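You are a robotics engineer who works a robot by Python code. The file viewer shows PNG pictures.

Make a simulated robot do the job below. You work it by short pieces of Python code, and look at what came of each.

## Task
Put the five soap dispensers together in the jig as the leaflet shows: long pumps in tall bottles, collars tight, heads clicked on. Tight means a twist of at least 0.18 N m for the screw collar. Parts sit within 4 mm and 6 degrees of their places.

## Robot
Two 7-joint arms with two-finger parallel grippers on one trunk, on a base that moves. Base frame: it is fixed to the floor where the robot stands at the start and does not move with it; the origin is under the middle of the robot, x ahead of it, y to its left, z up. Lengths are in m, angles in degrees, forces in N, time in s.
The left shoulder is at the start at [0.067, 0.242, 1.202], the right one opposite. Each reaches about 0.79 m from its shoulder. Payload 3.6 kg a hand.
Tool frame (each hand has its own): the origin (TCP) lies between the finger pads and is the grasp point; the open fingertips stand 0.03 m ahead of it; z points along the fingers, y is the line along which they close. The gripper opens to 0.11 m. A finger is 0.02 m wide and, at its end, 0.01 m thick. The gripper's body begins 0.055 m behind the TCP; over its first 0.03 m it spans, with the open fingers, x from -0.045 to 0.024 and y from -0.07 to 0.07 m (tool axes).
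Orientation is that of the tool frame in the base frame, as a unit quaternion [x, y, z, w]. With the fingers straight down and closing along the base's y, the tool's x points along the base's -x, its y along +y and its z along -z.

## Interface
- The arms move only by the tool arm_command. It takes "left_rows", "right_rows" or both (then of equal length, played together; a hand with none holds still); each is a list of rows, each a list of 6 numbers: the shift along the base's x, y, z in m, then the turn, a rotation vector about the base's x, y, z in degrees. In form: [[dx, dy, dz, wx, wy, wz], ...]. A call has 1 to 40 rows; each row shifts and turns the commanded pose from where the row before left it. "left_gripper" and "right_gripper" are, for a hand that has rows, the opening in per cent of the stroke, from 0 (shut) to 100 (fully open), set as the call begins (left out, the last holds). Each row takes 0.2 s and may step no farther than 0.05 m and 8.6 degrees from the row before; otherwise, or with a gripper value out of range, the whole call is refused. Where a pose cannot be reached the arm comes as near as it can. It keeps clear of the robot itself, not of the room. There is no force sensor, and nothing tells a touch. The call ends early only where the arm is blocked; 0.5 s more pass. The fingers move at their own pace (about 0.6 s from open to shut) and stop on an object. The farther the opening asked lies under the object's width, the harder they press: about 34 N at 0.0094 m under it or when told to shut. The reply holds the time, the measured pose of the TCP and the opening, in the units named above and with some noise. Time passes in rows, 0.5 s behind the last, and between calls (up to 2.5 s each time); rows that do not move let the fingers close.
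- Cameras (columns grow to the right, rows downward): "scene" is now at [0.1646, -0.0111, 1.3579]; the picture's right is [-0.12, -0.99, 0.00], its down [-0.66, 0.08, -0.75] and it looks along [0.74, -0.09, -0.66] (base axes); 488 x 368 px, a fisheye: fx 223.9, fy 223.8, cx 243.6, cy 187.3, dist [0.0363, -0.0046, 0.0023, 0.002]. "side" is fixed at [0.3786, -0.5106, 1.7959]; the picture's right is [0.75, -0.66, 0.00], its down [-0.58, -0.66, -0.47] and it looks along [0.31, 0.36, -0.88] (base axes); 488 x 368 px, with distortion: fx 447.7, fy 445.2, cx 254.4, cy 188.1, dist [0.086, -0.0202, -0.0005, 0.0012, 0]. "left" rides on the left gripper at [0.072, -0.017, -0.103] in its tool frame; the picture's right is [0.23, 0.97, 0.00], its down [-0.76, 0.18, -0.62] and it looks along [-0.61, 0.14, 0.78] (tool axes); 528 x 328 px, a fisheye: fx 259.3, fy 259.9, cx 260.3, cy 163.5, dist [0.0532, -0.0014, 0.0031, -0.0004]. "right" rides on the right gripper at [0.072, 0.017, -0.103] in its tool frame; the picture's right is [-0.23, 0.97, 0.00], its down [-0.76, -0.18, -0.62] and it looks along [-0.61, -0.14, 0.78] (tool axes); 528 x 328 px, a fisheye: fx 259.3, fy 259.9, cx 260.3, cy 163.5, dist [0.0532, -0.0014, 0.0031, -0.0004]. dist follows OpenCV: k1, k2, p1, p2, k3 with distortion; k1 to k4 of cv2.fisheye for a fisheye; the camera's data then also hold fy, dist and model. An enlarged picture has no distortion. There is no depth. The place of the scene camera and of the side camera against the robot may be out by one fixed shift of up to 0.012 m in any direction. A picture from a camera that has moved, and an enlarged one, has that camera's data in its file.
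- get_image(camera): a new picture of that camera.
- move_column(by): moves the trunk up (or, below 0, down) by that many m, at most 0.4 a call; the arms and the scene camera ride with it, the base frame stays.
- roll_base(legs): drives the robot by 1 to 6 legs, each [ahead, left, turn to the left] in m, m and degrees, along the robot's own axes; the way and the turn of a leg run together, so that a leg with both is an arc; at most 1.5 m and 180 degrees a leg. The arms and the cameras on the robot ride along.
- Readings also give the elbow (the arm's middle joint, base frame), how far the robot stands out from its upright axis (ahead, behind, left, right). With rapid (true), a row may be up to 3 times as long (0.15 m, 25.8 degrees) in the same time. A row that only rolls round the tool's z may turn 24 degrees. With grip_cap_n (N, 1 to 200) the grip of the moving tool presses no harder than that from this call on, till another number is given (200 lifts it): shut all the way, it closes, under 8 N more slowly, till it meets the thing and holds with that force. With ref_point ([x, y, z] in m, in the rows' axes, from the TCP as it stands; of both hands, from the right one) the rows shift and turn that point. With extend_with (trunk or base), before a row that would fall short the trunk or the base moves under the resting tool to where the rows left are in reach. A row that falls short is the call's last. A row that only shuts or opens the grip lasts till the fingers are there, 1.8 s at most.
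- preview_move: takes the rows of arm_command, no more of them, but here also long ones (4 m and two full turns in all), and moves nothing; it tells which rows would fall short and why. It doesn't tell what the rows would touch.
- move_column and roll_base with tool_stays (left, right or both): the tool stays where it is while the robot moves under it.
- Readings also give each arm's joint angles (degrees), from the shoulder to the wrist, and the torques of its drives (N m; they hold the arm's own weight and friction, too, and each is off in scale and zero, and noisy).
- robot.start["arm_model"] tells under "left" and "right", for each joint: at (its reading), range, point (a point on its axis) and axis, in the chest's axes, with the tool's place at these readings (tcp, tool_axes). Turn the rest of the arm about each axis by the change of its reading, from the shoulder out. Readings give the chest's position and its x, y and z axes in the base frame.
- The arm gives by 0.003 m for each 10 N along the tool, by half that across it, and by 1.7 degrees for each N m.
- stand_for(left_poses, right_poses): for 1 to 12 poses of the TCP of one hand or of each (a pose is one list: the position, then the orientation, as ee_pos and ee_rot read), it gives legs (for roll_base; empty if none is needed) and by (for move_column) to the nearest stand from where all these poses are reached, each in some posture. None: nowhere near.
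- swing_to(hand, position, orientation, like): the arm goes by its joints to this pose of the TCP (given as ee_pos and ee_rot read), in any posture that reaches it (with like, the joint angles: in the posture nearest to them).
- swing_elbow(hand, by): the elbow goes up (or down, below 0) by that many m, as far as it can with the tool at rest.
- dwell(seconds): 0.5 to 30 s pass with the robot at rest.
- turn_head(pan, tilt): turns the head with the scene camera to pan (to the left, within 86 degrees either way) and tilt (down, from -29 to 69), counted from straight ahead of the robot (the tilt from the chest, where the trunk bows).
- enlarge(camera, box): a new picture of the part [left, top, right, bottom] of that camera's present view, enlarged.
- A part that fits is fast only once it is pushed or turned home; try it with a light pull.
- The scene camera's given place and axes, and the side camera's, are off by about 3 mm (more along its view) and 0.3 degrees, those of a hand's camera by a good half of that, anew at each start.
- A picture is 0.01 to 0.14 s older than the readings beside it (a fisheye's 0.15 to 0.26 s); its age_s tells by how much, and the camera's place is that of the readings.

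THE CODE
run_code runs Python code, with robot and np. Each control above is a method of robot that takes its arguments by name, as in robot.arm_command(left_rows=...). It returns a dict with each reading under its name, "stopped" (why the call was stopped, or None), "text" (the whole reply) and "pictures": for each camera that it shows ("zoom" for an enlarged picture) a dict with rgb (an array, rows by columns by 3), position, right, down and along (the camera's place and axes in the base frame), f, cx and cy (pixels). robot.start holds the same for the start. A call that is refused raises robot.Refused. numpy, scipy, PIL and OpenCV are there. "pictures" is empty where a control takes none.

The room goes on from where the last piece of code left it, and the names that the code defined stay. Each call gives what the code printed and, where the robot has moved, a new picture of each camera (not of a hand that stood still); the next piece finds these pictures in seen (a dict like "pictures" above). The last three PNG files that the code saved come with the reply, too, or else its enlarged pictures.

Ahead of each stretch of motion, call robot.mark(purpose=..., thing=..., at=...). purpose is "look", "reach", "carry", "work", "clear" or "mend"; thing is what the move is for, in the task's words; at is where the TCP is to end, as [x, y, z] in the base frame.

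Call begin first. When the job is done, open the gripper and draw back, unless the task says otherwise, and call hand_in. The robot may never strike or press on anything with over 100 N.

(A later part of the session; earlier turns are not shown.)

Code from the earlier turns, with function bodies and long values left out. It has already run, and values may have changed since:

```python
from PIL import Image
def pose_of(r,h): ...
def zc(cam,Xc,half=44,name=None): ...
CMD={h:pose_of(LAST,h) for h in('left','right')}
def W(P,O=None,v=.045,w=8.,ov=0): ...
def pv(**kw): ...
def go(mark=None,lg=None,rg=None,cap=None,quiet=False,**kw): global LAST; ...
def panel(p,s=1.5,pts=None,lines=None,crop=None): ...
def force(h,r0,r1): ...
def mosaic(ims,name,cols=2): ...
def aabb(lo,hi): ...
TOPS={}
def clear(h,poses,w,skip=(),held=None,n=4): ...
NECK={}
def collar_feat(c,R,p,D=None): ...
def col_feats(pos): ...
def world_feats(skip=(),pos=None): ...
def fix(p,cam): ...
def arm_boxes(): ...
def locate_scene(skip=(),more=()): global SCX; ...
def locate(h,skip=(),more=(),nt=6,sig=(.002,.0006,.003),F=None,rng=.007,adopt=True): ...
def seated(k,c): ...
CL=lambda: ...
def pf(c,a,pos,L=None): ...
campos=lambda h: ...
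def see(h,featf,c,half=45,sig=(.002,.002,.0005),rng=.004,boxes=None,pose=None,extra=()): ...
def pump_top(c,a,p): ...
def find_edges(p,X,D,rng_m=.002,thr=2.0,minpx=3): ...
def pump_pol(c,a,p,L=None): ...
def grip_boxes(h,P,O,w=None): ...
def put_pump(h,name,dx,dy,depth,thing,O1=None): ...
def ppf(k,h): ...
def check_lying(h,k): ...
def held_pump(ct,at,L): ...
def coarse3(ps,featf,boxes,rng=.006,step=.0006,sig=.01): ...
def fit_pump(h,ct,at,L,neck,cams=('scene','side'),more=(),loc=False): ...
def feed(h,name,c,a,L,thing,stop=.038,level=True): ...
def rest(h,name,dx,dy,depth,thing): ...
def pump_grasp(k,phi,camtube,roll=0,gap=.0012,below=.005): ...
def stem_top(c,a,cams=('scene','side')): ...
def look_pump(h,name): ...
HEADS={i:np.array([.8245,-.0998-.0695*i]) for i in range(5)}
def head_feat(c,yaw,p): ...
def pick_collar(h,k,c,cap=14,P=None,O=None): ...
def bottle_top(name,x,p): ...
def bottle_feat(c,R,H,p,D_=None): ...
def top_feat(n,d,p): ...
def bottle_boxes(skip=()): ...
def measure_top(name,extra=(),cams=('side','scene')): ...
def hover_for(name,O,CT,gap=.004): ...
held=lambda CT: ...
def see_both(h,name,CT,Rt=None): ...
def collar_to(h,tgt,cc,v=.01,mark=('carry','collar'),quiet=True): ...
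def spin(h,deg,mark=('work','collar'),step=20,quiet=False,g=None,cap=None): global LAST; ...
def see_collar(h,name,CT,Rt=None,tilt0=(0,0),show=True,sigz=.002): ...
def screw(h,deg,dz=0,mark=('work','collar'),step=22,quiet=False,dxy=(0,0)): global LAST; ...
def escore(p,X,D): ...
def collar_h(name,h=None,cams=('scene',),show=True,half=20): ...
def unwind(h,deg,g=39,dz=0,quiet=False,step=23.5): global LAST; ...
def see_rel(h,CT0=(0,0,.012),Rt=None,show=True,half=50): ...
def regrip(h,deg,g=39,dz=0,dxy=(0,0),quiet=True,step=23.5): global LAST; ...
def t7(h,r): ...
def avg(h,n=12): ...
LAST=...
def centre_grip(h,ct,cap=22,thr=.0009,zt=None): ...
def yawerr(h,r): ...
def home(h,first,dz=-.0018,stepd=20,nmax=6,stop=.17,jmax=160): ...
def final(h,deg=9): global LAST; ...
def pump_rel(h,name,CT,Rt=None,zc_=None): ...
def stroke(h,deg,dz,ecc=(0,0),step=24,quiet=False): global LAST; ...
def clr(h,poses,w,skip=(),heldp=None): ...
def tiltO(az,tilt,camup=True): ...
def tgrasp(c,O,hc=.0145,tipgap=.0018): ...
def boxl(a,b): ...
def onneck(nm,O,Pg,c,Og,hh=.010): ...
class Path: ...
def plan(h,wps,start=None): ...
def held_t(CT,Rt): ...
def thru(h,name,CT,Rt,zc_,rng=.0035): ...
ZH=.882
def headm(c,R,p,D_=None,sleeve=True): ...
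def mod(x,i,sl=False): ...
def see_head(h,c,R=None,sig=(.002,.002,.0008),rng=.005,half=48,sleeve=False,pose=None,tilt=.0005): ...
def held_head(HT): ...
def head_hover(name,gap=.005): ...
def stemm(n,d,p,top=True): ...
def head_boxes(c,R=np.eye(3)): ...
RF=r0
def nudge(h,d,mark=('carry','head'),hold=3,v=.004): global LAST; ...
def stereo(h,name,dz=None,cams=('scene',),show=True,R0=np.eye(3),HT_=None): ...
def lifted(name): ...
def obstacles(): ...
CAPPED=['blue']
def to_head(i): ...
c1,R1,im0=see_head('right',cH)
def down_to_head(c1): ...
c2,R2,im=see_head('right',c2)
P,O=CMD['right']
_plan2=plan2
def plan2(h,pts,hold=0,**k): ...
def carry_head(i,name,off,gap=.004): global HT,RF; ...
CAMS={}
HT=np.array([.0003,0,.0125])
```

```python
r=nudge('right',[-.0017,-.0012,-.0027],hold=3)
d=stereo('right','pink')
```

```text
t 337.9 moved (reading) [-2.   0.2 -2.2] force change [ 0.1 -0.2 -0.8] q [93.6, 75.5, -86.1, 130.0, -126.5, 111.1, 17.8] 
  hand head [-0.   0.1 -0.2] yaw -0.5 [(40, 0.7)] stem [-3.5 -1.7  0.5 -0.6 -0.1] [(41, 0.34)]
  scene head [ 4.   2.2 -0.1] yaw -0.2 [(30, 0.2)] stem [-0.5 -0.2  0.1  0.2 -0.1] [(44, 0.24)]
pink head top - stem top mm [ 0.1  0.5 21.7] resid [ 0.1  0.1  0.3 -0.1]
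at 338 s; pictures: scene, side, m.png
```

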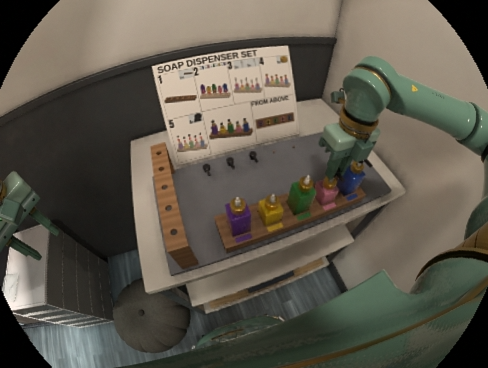

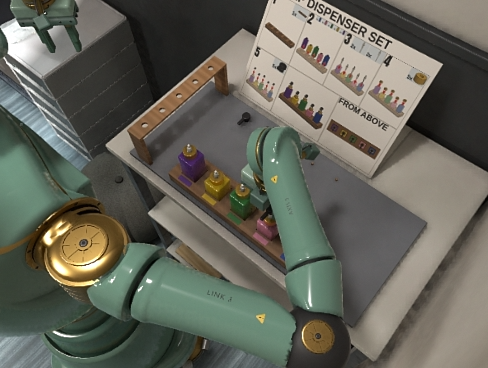

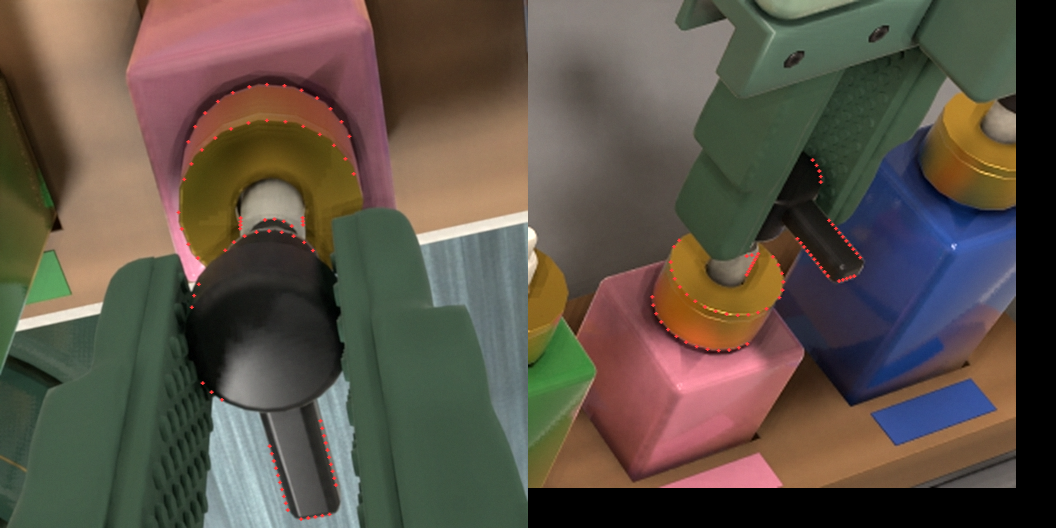

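```python
def press_head(name,d):
    """start the head on the stem, press it home, pull lightly"""
    global RF
    RF=LAST; z0=CMD['right'][0][2]-d[2]     # commanded height at which the head's top is level with the stem's top
    r=nudge('right',[-.5*d[0],-.5*d[1],.0128-d[2]],mark=('work','head'),hold=1,v=.003); print('force',force('right',RF,r))
    d1=stereo('right',name,.017,cams=CAMS.get(name,('scene',)))
    if d1[2]>.0184 or np.hypot(*d1[:2])>.0012: print('NOT ENTERED'); return False
    r=nudge('right',[0,0,z0+.0003-CMD['right'][0][2]],mark=('work','head'),hold=1,v=.0035); f=force('right',RF,r); print('force',f)
    d2=stereo('right',name,.0125,cams=CAMS.get(name,('scene',)))
    Z0[name]=z0; return d2
Z0={}
d2=press_head('pink',d)
```

```text
t 338.8 moved (reading) [-0.  -1.3 -5.5] force change [ 1.6 -0.2 10.2] q [92.6, 75.7, -86.3, 130.1, -127.0, 109.8, 18.3] 
force [ 1.6 -0.2 10.2]
  hand head [0.3 0.3 0.1] yaw 0.2 [(39, 0.61)] stem [-3.8 -1.6 -3.7  0.   0. ] [(27, 0.16)]
  scene head [ 0.1  0.3 -0.1] yaw -0.3 [(31, 0.26)] stem [-0.6  0.2  0.1  0.1 -0.2] [(43, 0.34)]
pink head top - stem top mm [ 0.1  0.2 17.2] resid [ 0.2  0.1  0.4 -0.1]
t 339.9 moved (reading) [ 0.5  0.3 -4. ] force change [-0.3 -1.4 16.9] q [91.7, 75.7, -86.4, 130.0, -127.6, 108.7, 18.8] 
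force [ 1.3 -1.6 27.1]
  hand head [ 0.1  0.1 -0.2] yaw -0.6 [(38, 0.74)] stem [ -4.3  -1.4 -11.8   0.    0. ] [(25, 0.41)]
  scene head [-0.5  0.5 -0.2] yaw -0.4 [(31, 0.3)] stem [-0.8  0.2  0.1 -0.  -0. ] [(36, 0.28)]
pink head top - stem top mm [ 0.1 -0.2 12.1] resid [ 0.2  0.1  0.5 -0.2]
at 340 s; pictures: scene, right, side, m.png
```

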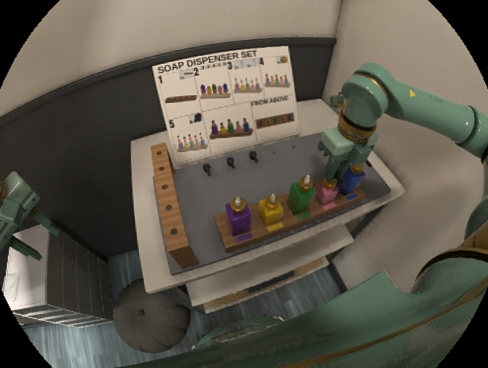

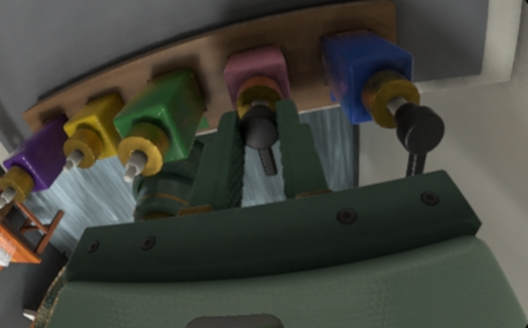

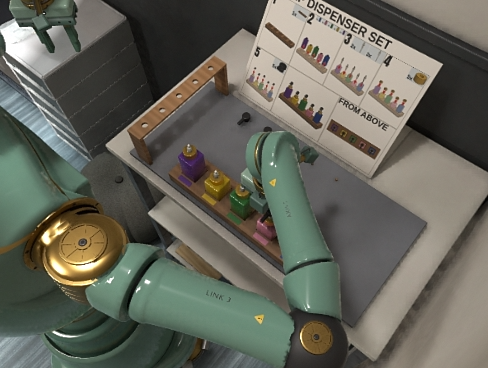

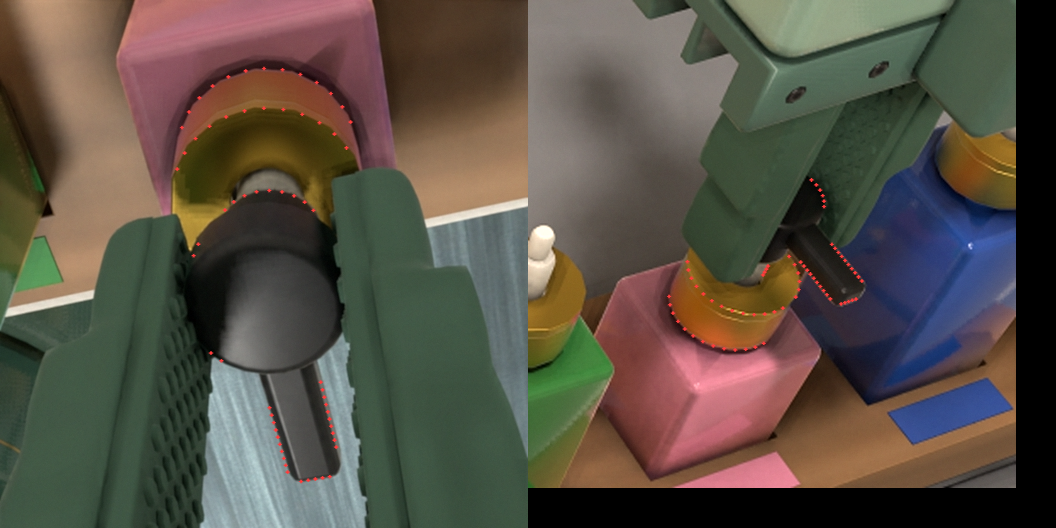

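```python
def pull_head(name):
    r=nudge('right',[0,0,Z0[name]+.0158-CMD['right'][0][2]],mark=('work','head'),hold=1,v=.0055); print('force',force('right',RF,r))
    return stereo('right',name,.0145,cams=CAMS.get(name,('scene',)))
def let_go(name):
    nudge('right',[0,0,-.0024],mark=('clear','head'),hold=0)
    go(('clear','head'),rg=33,right=[],quiet=True); TOPS[name]=(.011,.038); CAPPED.append(name)
def to_head(i,off=(0,0,0)):
    P,O=CMD['right']; hv=np.array([HEADS[i][0]-.004,HEADS[i][1],.925])+off; z1=max(P[2]+.036,1.03)
    pa=Path([([P[0],P[1],z1],None),([.70,(2*P[1]+hv[1])/3,z1-.003],None),(hv+[-.012,0,.04],None),(hv,None)],v=.042,hold=2)
    rows,poses=plan('right',pa); print(len(rows)); m=clear('right',poses[1:],33,n=5); assert m>.003
    assert 'every row' in pv(right=pa)['text']
    r=go(('reach','head'),right=pa)
    return see_head('right',np.array([*HEADS[i],ZH+.002])+[-.004,0,0])
d3=pull_head('pink')
```

```text
t 340.9 moved (reading) [-2.3 -0.3  3.6] force change [ -1.1   2.6 -26.8] q [92.3, 75.7, -86.0, 130.2, -126.9, 110.2, 18.3] 
force [0.5 1.  0.4]
  hand head [ 0.   0.  -0.2] yaw -0.7 [(38, 0.74)] stem [-4.1 -1.3  2.1  0.   0.1] [(26, 0.58)]
  scene head [-2.2  0.5 -0.3] yaw -0.1 [(31, 0.22)] stem [-1.5 -1.1  0.2 -0.1 -0.1] [(36, 0.35)]
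pink head top - stem top mm [-0.6 -0.2 13.1] resid [ 0.5  0.3  1.  -0.4]
at 341 s; pictures: scene, right, side, m.png
```

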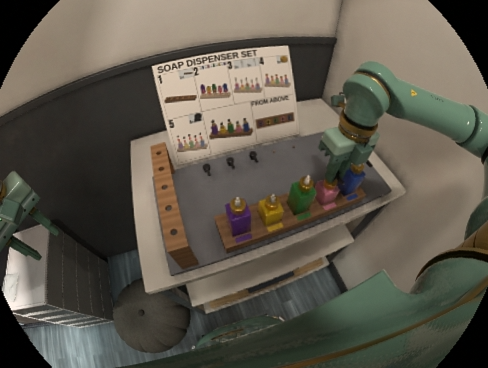

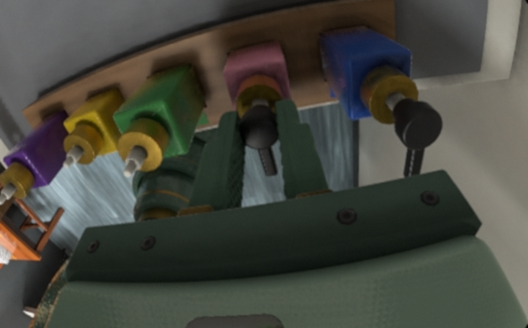

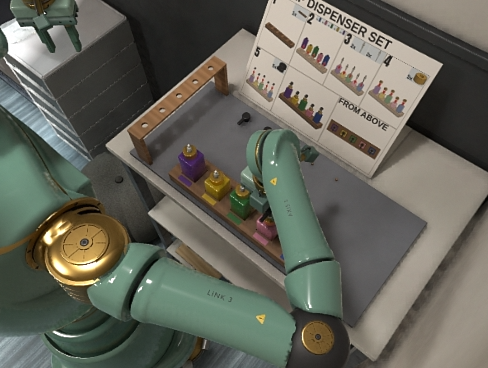

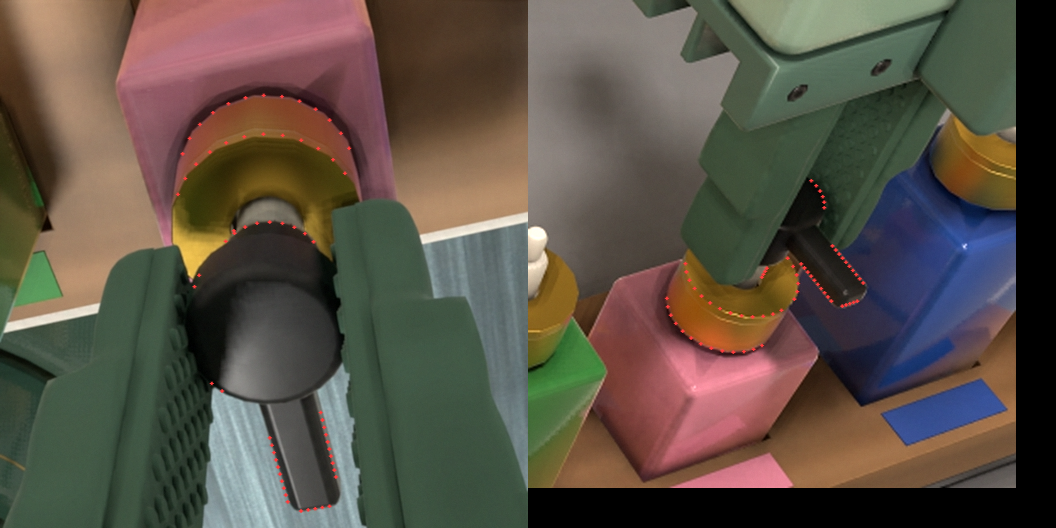

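```python
let_go('pink')
c1,R1,im0=to_head(2)
mosaic([im0,panel(zc('scene',NECK['pink']+[0,0,.02],16),1)],'m',2)
```

```text
t 341.3 moved (reading) [ 0.7  0.5 -1.8] force change [-0.4 -0.2 -0.2] q [92.0, 75.6, -86.1, 130.1, -127.1, 109.7, 18.5] 
12
clear: tip-pink_top 4 mm @0, tip-pink_spout 11 mm @0, tip-head2 14 mm @9, tip-spout2 18 mm @9, finger-pink_top 21 mm @0
every row is in reach
rows 12 t 344.4 chest z 1.2077
right P [ 0.8208 -0.2366  0.9252] dP mm [0.3 2.2 0.2] dR [-0.1  0.4  0.2] grip 0.0328 
   q [86.6, 31.9, -88.6, 74.0, -128.7, 100.8, 10.6] tau [17.77, 0.31, 6.86, 1.07, -0.15, -0.1, -0.01] elbow [ 0.59  -0.404  1.151]
head shift mm [ 1.  -2.2 -0.6] yaw -0.1 pitch -0.0 [(46, 0.39)] in tool [ 1.   2.2 41.6]
at 344 s; pictures: scene, right, side, m.png
```

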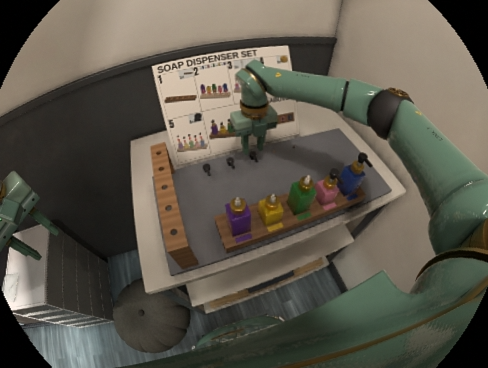

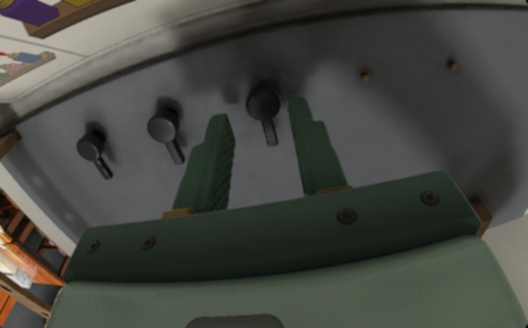

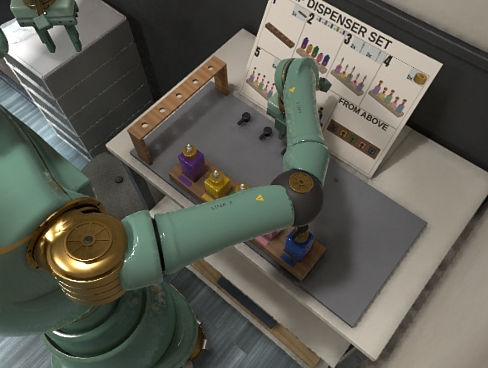

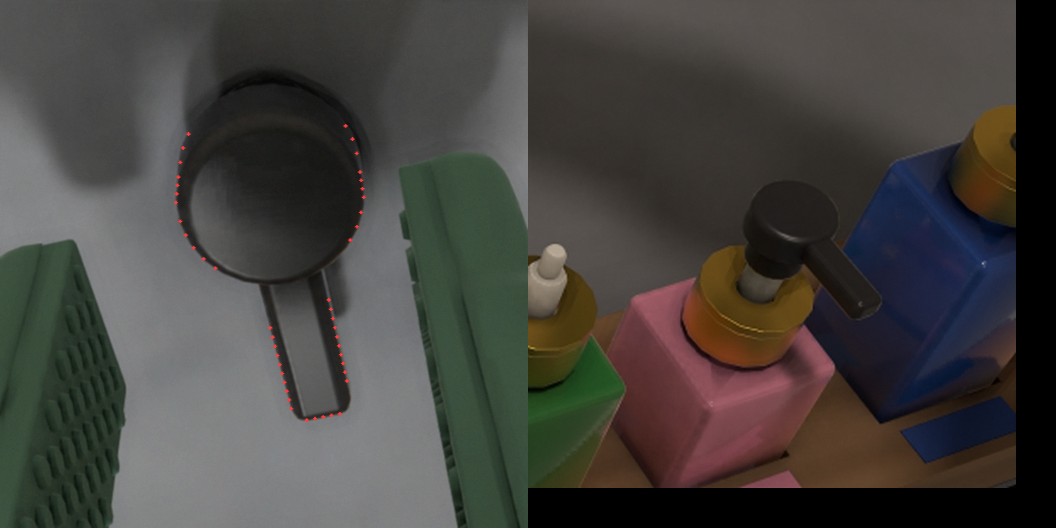

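```python
c2,R2,im=down_to_head(c1+[-.0010,.0017,0])
mosaic([im],'m',2)
```

```text
t 345.3 reading [ 0.8194 -0.2387  0.8956] force [-0.  -0.5  0.3]
head shift mm [ 0.8 -1.2  0.4] yaw -0.0 pitch 0.0 [(47, 0.83)] in tool [ 0.8  1.2 13.1]
at 345 s; pictures: scene, right, side, m.png
```

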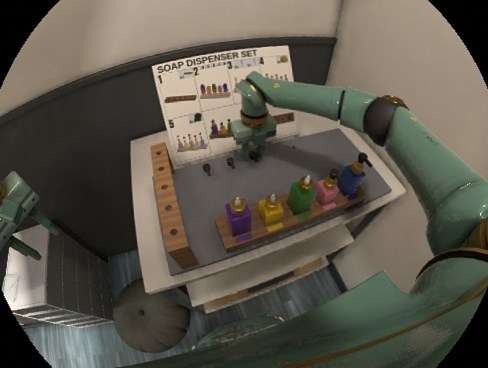

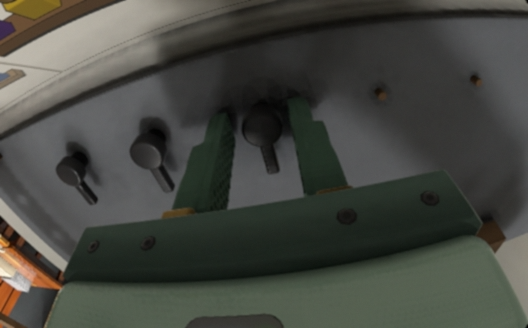

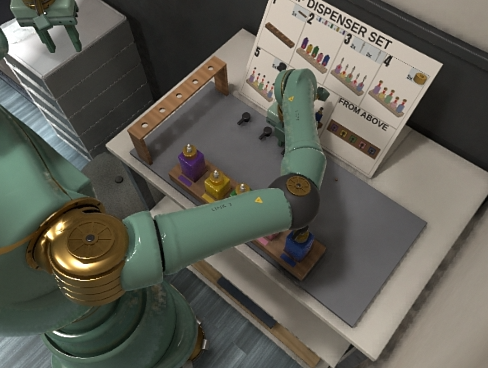

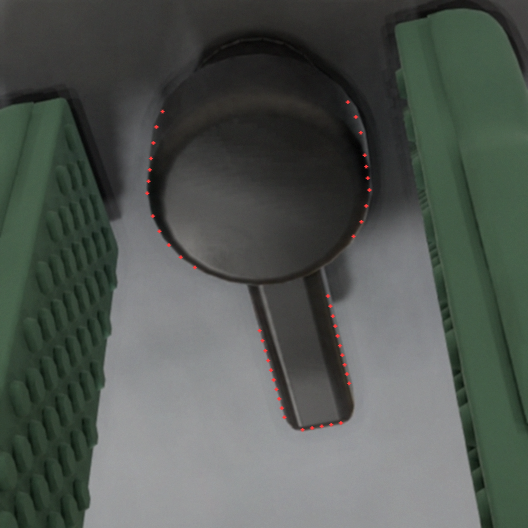

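```python
HT=np.array([.0003,0,.013])
d=carry_head(2,'green',np.array([-.0036,-.0013,.001]),gap=.0035)
```

```text
grip 0.02
14
clear: held-green_top 3 mm @10, tip-green_top 8 mm @10, held-mat 9 mm @0, tip-mat 12 mm @0, held-green_neck 29 mm @10
every row is in reach
rows 14 t 348.7 chest z 1.2077
right P [ 0.6103 -0.2695  1.0432] dP mm [ 1.   0.8 -1.9] dR [-0.2  0.4  0.2] grip 0.02 
   q [97.5, 62.2, -83.7, 132.2, -124.5, 116.7, 30.6] tau [11.09, -0.92, 5.88, -0.05, -0.05, 0.01, -0.02] elbow [ 0.485 -0.529  1.208]
head shift mm [-0.  -0.1  0.4] yaw 0.3 pitch -0.9 [(39, 0.81)] in tool [ 0.3  0.1 12.6]
  hand head [ 0.2  0.2 -0.4] yaw 0.8 [(39, 0.75)] stem [-2.6 -1.2  0.5 -0.9  0.2] [(43, 0.44)]
  scene head [3.7 2.2 0.1] yaw 0.7 [(36, 0.38)] stem [ 0.4  0.   0.2  0.4 -0.5] [(47, 0.47)]
green head top - stem top mm [ 0.1 -0.1 23.1] resid [ 0.2  0.1  0.5 -0.2]
at 349 s; pictures: scene, right, side, m.png
```

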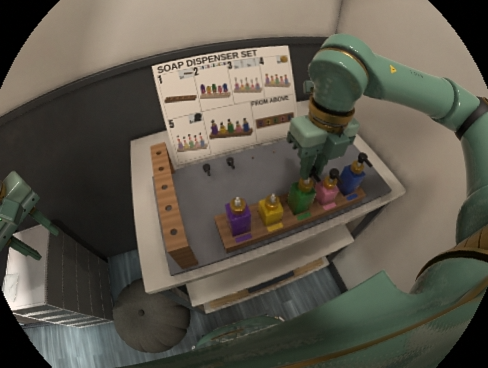

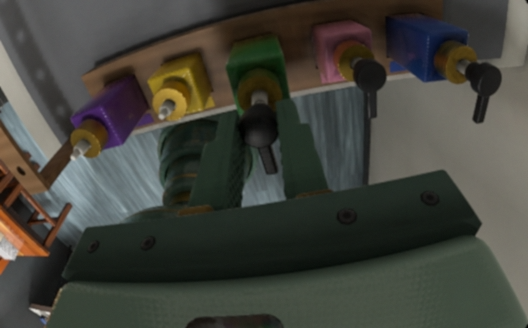

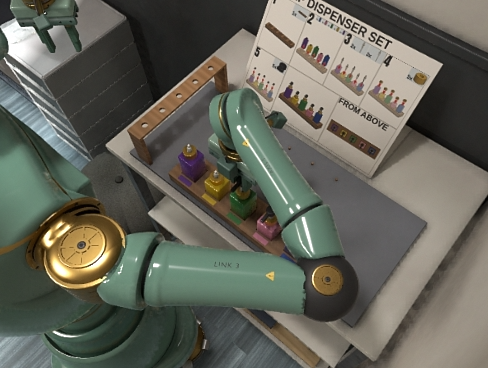

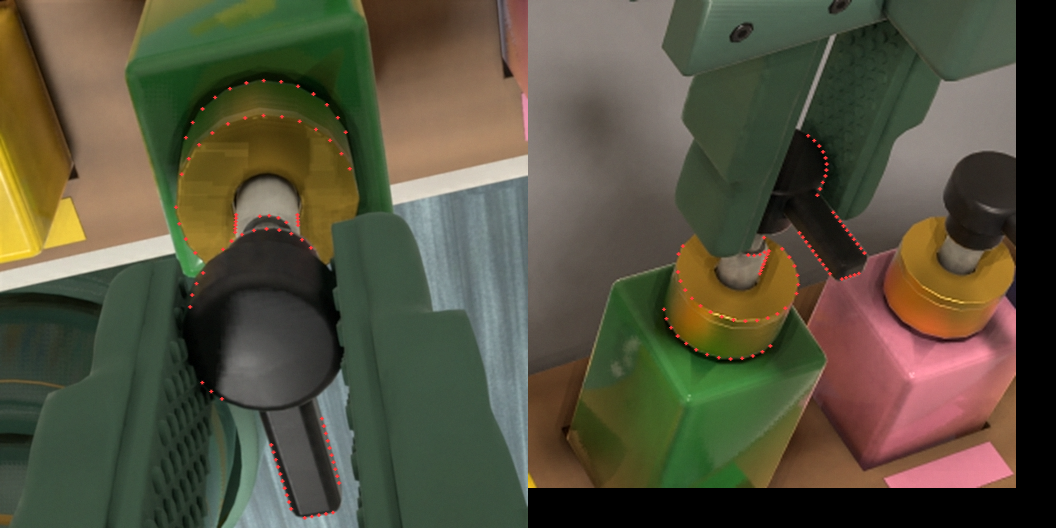

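```python
d2=press_head('green',d)
```

```text
t 349.8 moved (reading) [-1.4  0.8 -6.5] force change [0.3 0.6 9.4] q [96.3, 62.3, -84.0, 132.5, -125.2, 115.6, 31.1] 
force [0.3 0.6 9.4]
  hand head [ 0.1  0.  -0.3] yaw 0.4 [(37, 0.77)] stem [-2.2 -1.9 -2.8 -0.3  0.1] [(31, 0.35)]
  scene head [-0.1  1.1  0.1] yaw 0.6 [(36, 0.38)] stem [-0.4  0.6  0.1  0.3 -0.5] [(41, 0.3)]
green head top - stem top mm [-0.4  0.5 17.2] resid [ 0.3  0.1  0.6 -0.2]
t 350.9 moved (reading) [-1.  -0.4 -5. ] force change [ 1.1 -2.  15.9] q [95.5, 62.6, -84.2, 132.9, -126.2, 114.7, 31.7] 
force [ 1.2 -1.4 25.3]
  hand head [0.6 0.2 0.1] yaw 1.2 [(40, 0.51)] stem [ -3.   -1.5 -10.9   0.    0. ] [(25, 0.58)]
  scene head [-0.6  1.5  0. ] yaw 0.5 [(37, 0.37)] stem [-0.   0.5 -0.  -0.1 -0.1] [(26, 0.29)]
green head top - stem top mm [-0.2  0.5 12.1] resid [ 0.1  0.   0.2 -0.1]
at 351 s; pictures: scene, right, side, m.png
```

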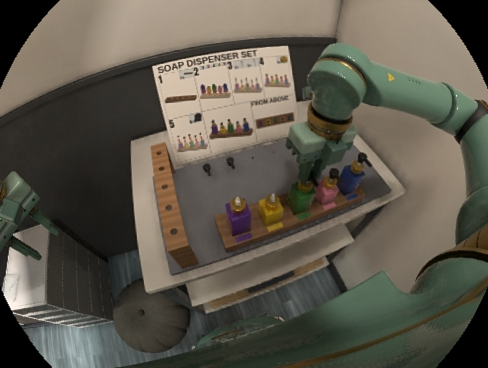

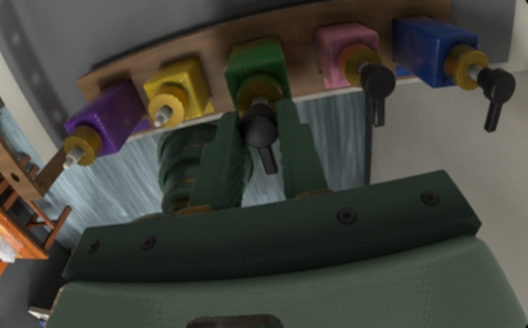

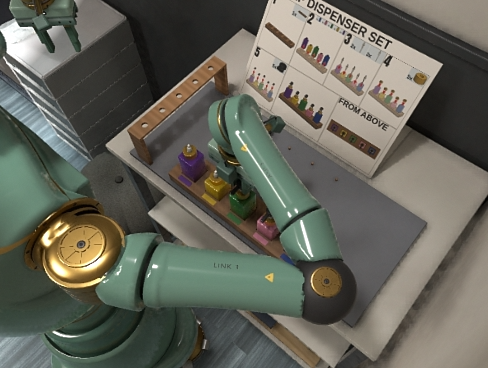

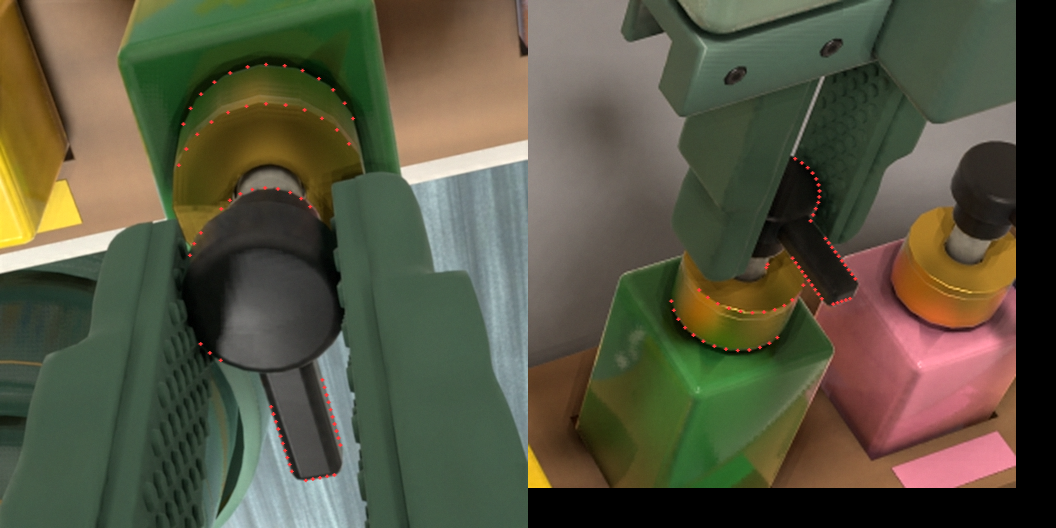

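```python
d3=pull_head('green')
Image.open('m.png').save('pull.png')
assert d3[2]<.0137
let_go('green')
c1,R1,im0=to_head(1)
mosaic([im0,panel(zc('scene',NECK['green']+[0,0,.02],16),1)],'m',2)
```

```text
t 351.9 moved (reading) [0.3 0.8 4.9] force change [ -1.9   1.7 -25.4] q [96.3, 62.3, -83.8, 132.8, -125.3, 115.9, 31.3] 
force [-0.4  0.3 -0. ]
  hand head [ 0.2  0.1 -0.2] yaw 0.7 [(40, 0.65)] stem [-3.1 -1.4  3.1  0.   0. ] [(27, 0.57)]
  scene head [-0.6 -0.4 -0.1] yaw 0.4 [(36, 0.3)] stem [ 0.8 -2.1  0.  -0.1 -0.1] [(28, 0.29)]
green head top - stem top mm [-0.6  0.4 13.1] resid [ 0.2  0.1  0.5 -0.1]
t 352.4 moved (reading) [ 2.7 -0.7 -1.8] force change [ 0.1 -0.3 -0.1] q [96.0, 62.3, -84.0, 132.7, -125.5, 115.5, 31.4] 
13
clear: tip-green_top 4 mm @0, tip-green_spout 11 mm @0, tip-head1 14 mm @10, tip-spout1 18 mm @10, finger-green_top 21 mm @0
every row is in reach
rows 13 t 355.7 chest z 1.2071
right P [ 0.8193 -0.1679  0.9249] dP mm [-1.2  1.4 -0.1] dR [-0.2  0.2  0.1] grip 0.0332 
   q [86.8, 23.1, -89.1, 71.6, -129.6, 101.3, 16.7] tau [17.97, -0.36, 6.53, 1.37, -0.15, -0.14, -0.01] elbow [ 0.606 -0.363  1.152]
head shift mm [ 2.1 -1.  -0.6] yaw -0.1 pitch 0.0 [(46, 0.48)] in tool [ 2.1  1.  41.6]
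at 356 s; pictures: scene, right, side, pull.png, m.png
```

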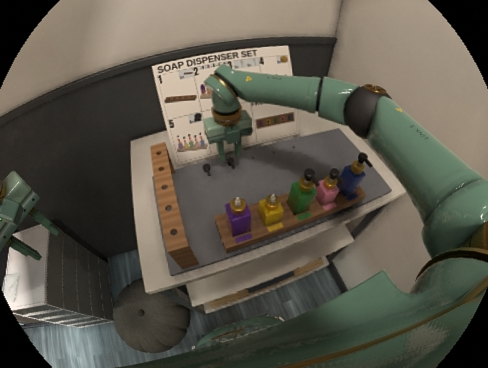

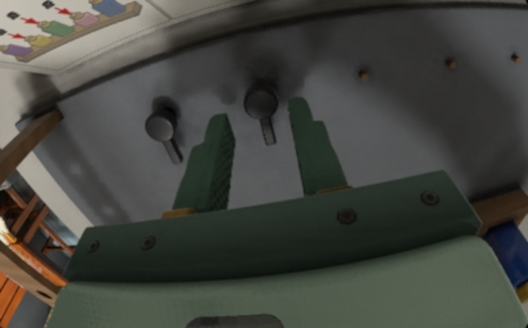

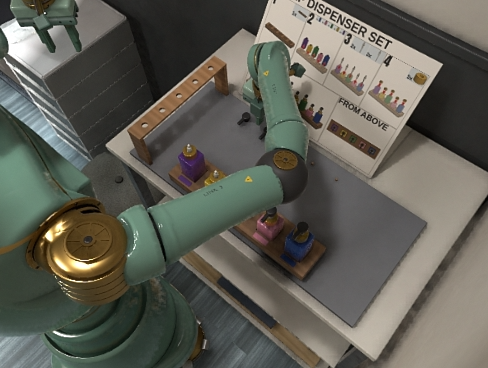

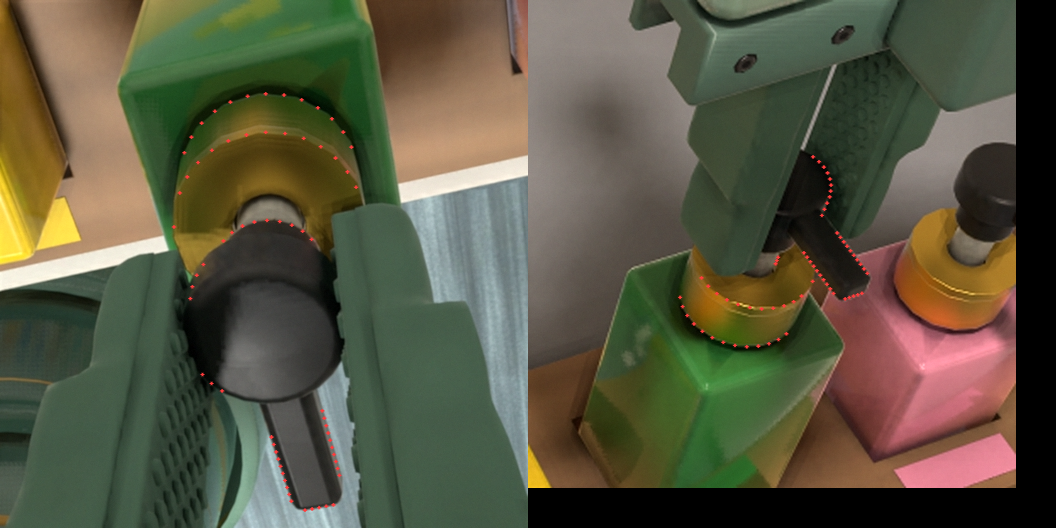

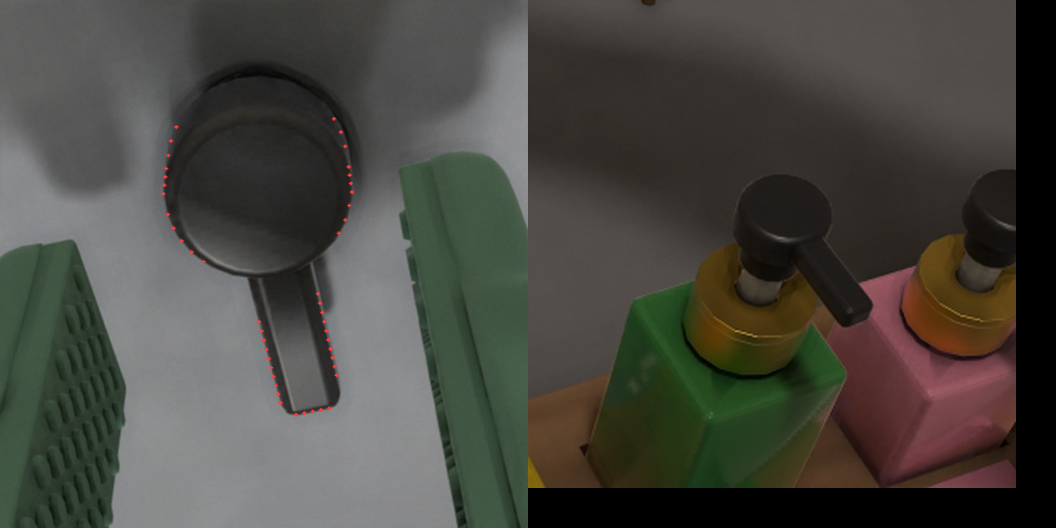

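```python
c2,R2,im=down_to_head(c1+[-.0003,.0005,0])
mosaic([im],'m',2)
```

```text
t 356.6 reading [ 0.8216 -0.1682  0.8959] force [ 0.1  0.  -1. ]
head shift mm [-0.6 -1.2  0.2] yaw -0.1 pitch 0.0 [(47, 0.84)] in tool [-0.6  1.2 13.3]
at 357 s; pictures: scene, right, side, m.png
```

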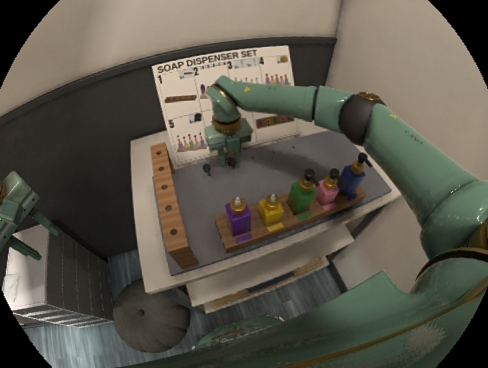

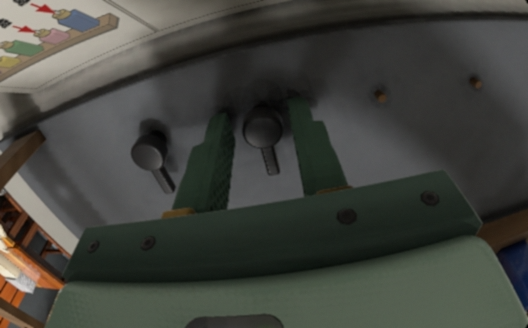

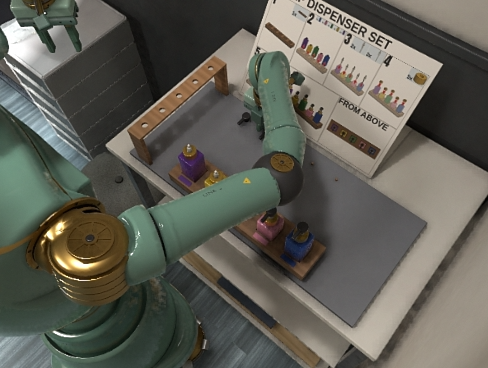

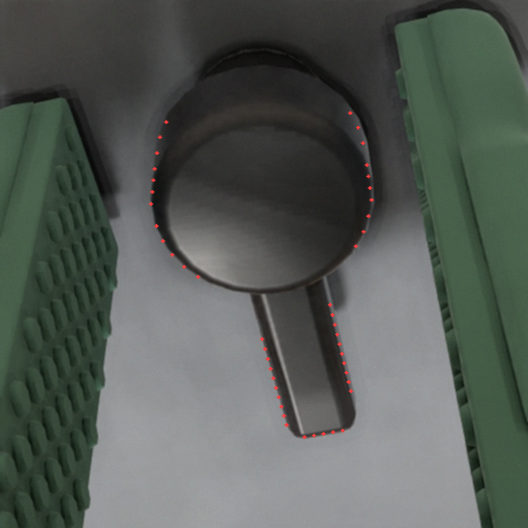

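```python
HT=np.array([-.0006,0,.013])
d=carry_head(1,'yellow',np.array([-.0027,-.0013,.001]),gap=.0035)
mosaic([panel(zc('side',NECK['yellow']+[0,0,.025],22),1.3)],'m2')
```

```text
grip 0.02
13
clear: held-yellow_top 3 mm @9, tip-yellow_top 8 mm @9, held-mat 10 mm @0, tip-mat 12 mm @0, held-yellow_neck 29 mm @9
every row is in reach
rows 13 t 359.8 chest z 1.2087
right P [ 0.6095 -0.1937  1.0144] dP mm [-0.6  2.2 -2.7] dR [-0.2  0.4  0.2] grip 0.0199 
   q [91.3, 47.1, -83.4, 131.0, -130.1, 116.1, 44.2] tau [12.59, -0.62, 6.0, 0.61, -0.11, -0.02, -0.04] elbow [ 0.546 -0.475  1.186]
head shift mm [-0.8  0.  -0.2] yaw 0.1 pitch -0.2 [(33, 0.48)] in tool [-1.4 -0.  13.2]
  hand head [-0.   0.2 -0.2] yaw -0.6 [(40, 1.08)] stem [-0.3 -2.   0.9 -0.8  0.6] [(53, 0.45)]
  scene head [ 1.2  3.7 -0.3] yaw 0.6 [(33, 0.46)] stem [0.6 0.4 0.1 0.6 0.1] [(31, 0.36)]
yellow head top - stem top mm [-3.4  0.6 21.8] resid [ 0.4  0.1  0.7 -0.2]
at 360 s; pictures: scene, right, side, m.png, m2.png
```

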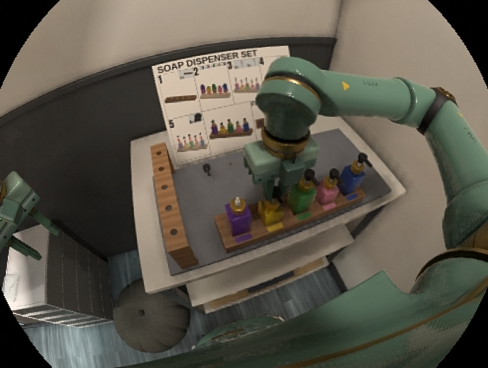

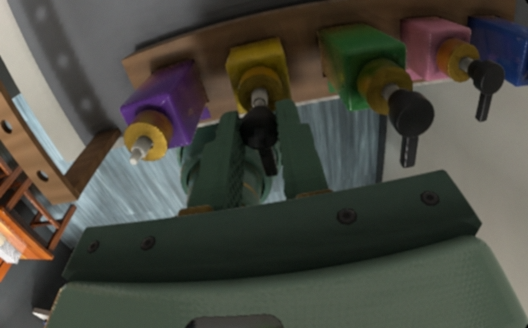

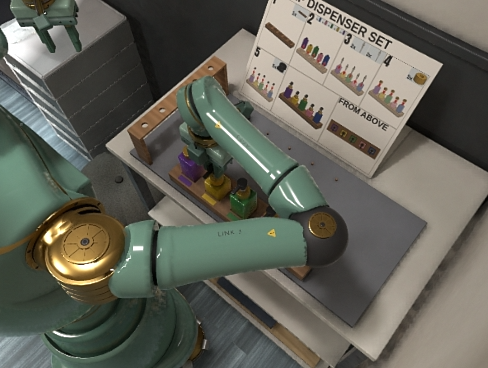

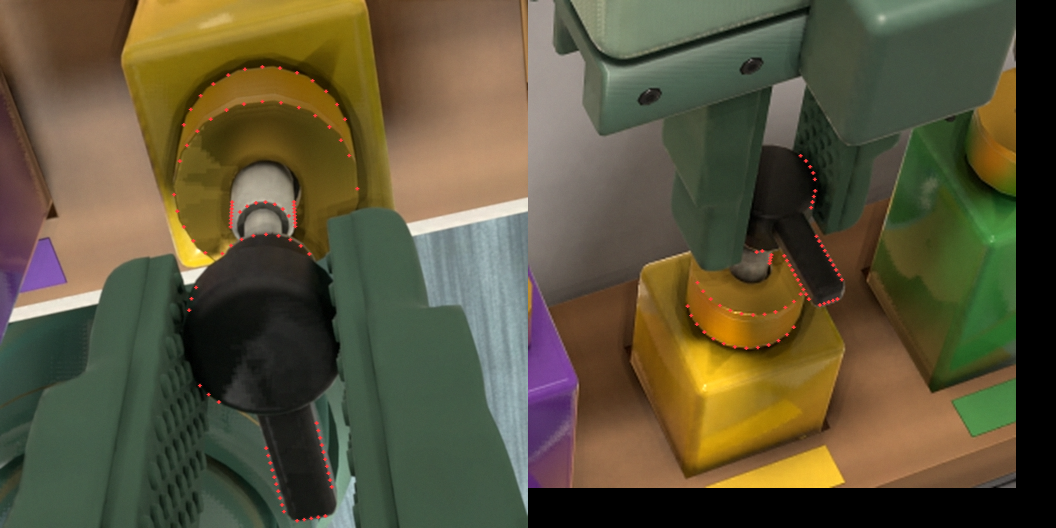

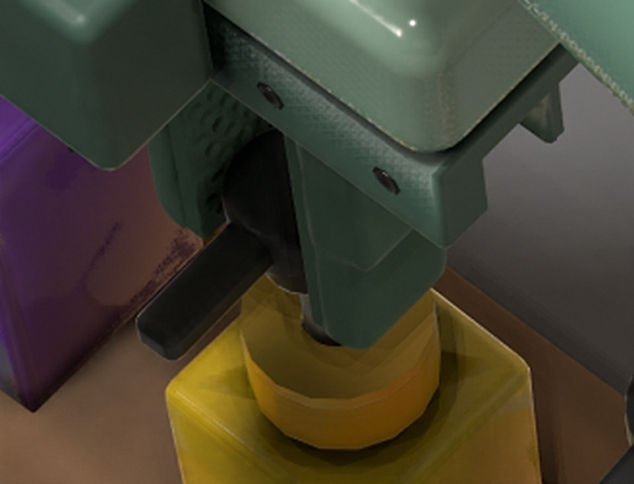

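```python
import inspect
nudge('right',[+0.0038,-0.0006,0],hold=3)
d=stereo('right','yellow')
```

```text
t 360.7 moved (reading) [3.2 0.2 1.5] force change [ 0.1  0.2 -0.4] q [91.5, 47.0, -83.4, 130.2, -130.0, 116.0, 43.6] 
  hand head [-0.1  0.1 -0.3] yaw 0.3 [(37, 0.36)] stem [-0.6 -2.6  0.6 -0.6  0.7] [(41, 0.28)]
  scene head [ 1.6  4.1 -0.3] yaw 0.6 [(34, 0.45)] stem [0.6 0.4 0.1 0.8 0.1] [(41, 0.3)]
yellow head top - stem top mm [ 0.4  0.4 22.1] resid [ 0.4  0.1  0.8 -0.2]
at 361 s; pictures: scene, right, side, m.png
```

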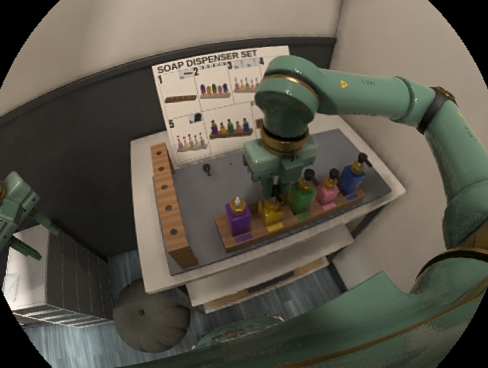

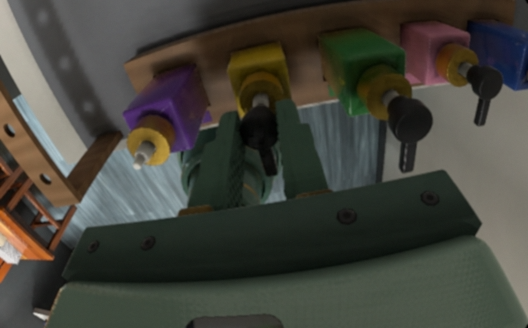

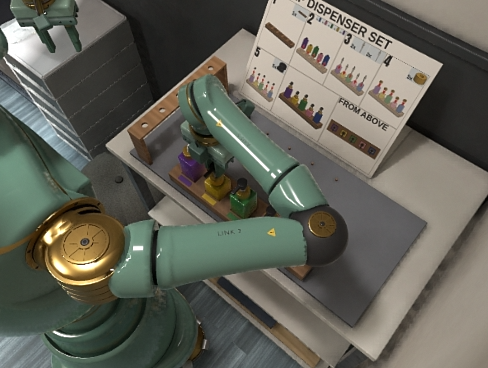

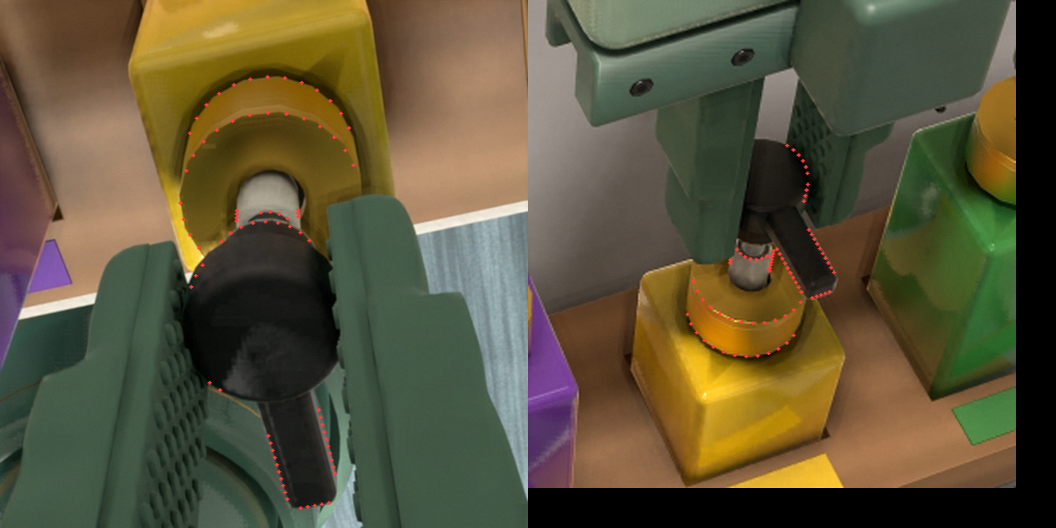

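```python
d2=press_head('yellow',d)
```

```text
t 361.8 moved (reading) [ 0.4 -0.7 -6.8] force change [-0.6  0.9  6.7] q [90.7, 47.3, -83.9, 130.2, -130.7, 115.1, 43.7] 
force [-0.6  0.9  6.7]
  hand head [-0.1  0.2 -0.4] yaw 0.3 [(38, 0.42)] stem [-0.1 -2.7 -2.6  0.2  0.4] [(30, 0.26)]
  scene head [ 2.   0.8 -0.1] yaw 0.5 [(33, 0.4)] stem [ 0.9 -0.1  0.   0.5  0.1] [(30, 0.22)]
yellow head top - stem top mm [-0.   0.4 17.6] resid [ 0.3  0.1  0.6 -0.1]
t 362.9 moved (reading) [ 0.1 -0.5 -5.2] force change [-3.1 -0.8 18.7] q [89.9, 47.4, -84.2, 130.0, -131.4, 114.5, 43.7] 
force [-3.7  0.  25.4]
  hand head [-0.   0.2 -0.3] yaw 0.4 [(36, 0.38)] stem [ -0.6  -2.5 -10.5   0.    0. ] [(24, 0.23)]
  scene head [1.4 1.9 0.2] yaw 0.5 [(27, 0.07)] stem [1.1 0.3 0.1 0.  0. ] [(22, 0.31)]
yellow head top - stem top mm [ 0.3  0.7 12.3] resid [ 0.3  0.1  0.7 -0.1]
at 363 s; pictures: scene, right, side, m.png
```

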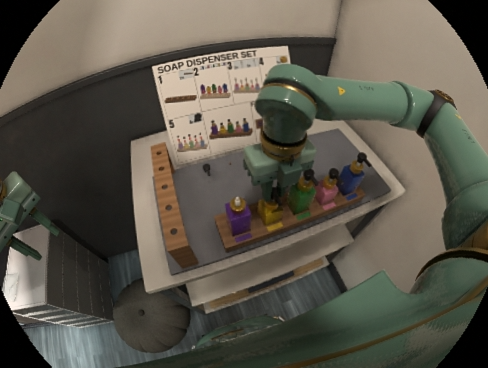

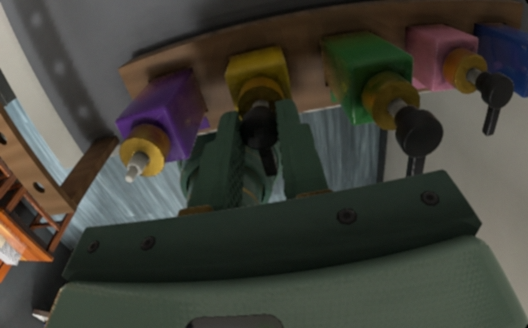

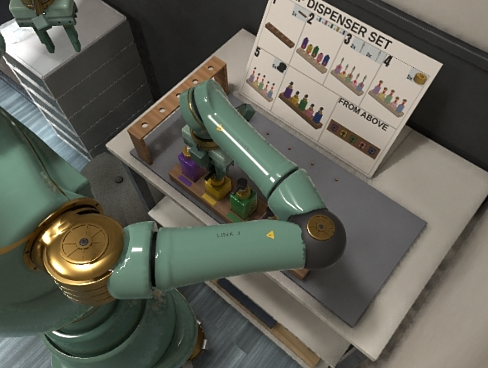

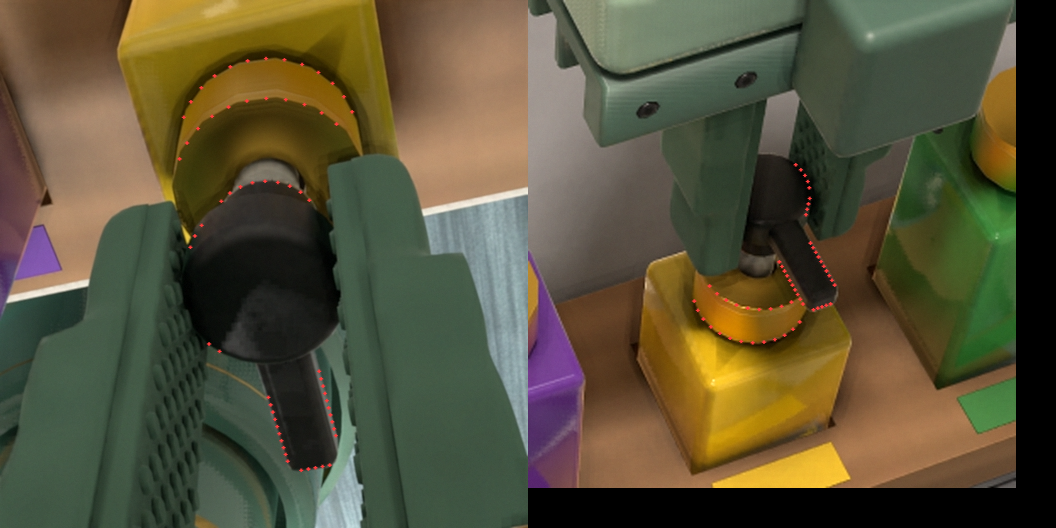

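```python
d3=pull_head('yellow')
```

```text
t 363.9 moved (reading) [1.6 0.4 6.2] force change [  3.7  -0.2 -26.5] q [90.7, 47.2, -83.9, 130.1, -130.6, 115.3, 43.6] 
force [ 0.2 -0.  -1.1]
  hand head [-0.1  0.2 -0.3] yaw 0.4 [(38, 0.47)] stem [-1.4 -2.3  3.1  0.   0. ] [(25, 0.36)]
  scene head [2.7 1.  0.1] yaw 0.5 [(29, 0.25)] stem [ 2.9 -1.   0.1  0.   0. ] [(22, 0.36)]
yellow head top - stem top mm [ 0.4  0.7 13.2] resid [ 0.4  0.1  0.7 -0.2]
at 364 s; pictures: scene, right, side, m.png
```

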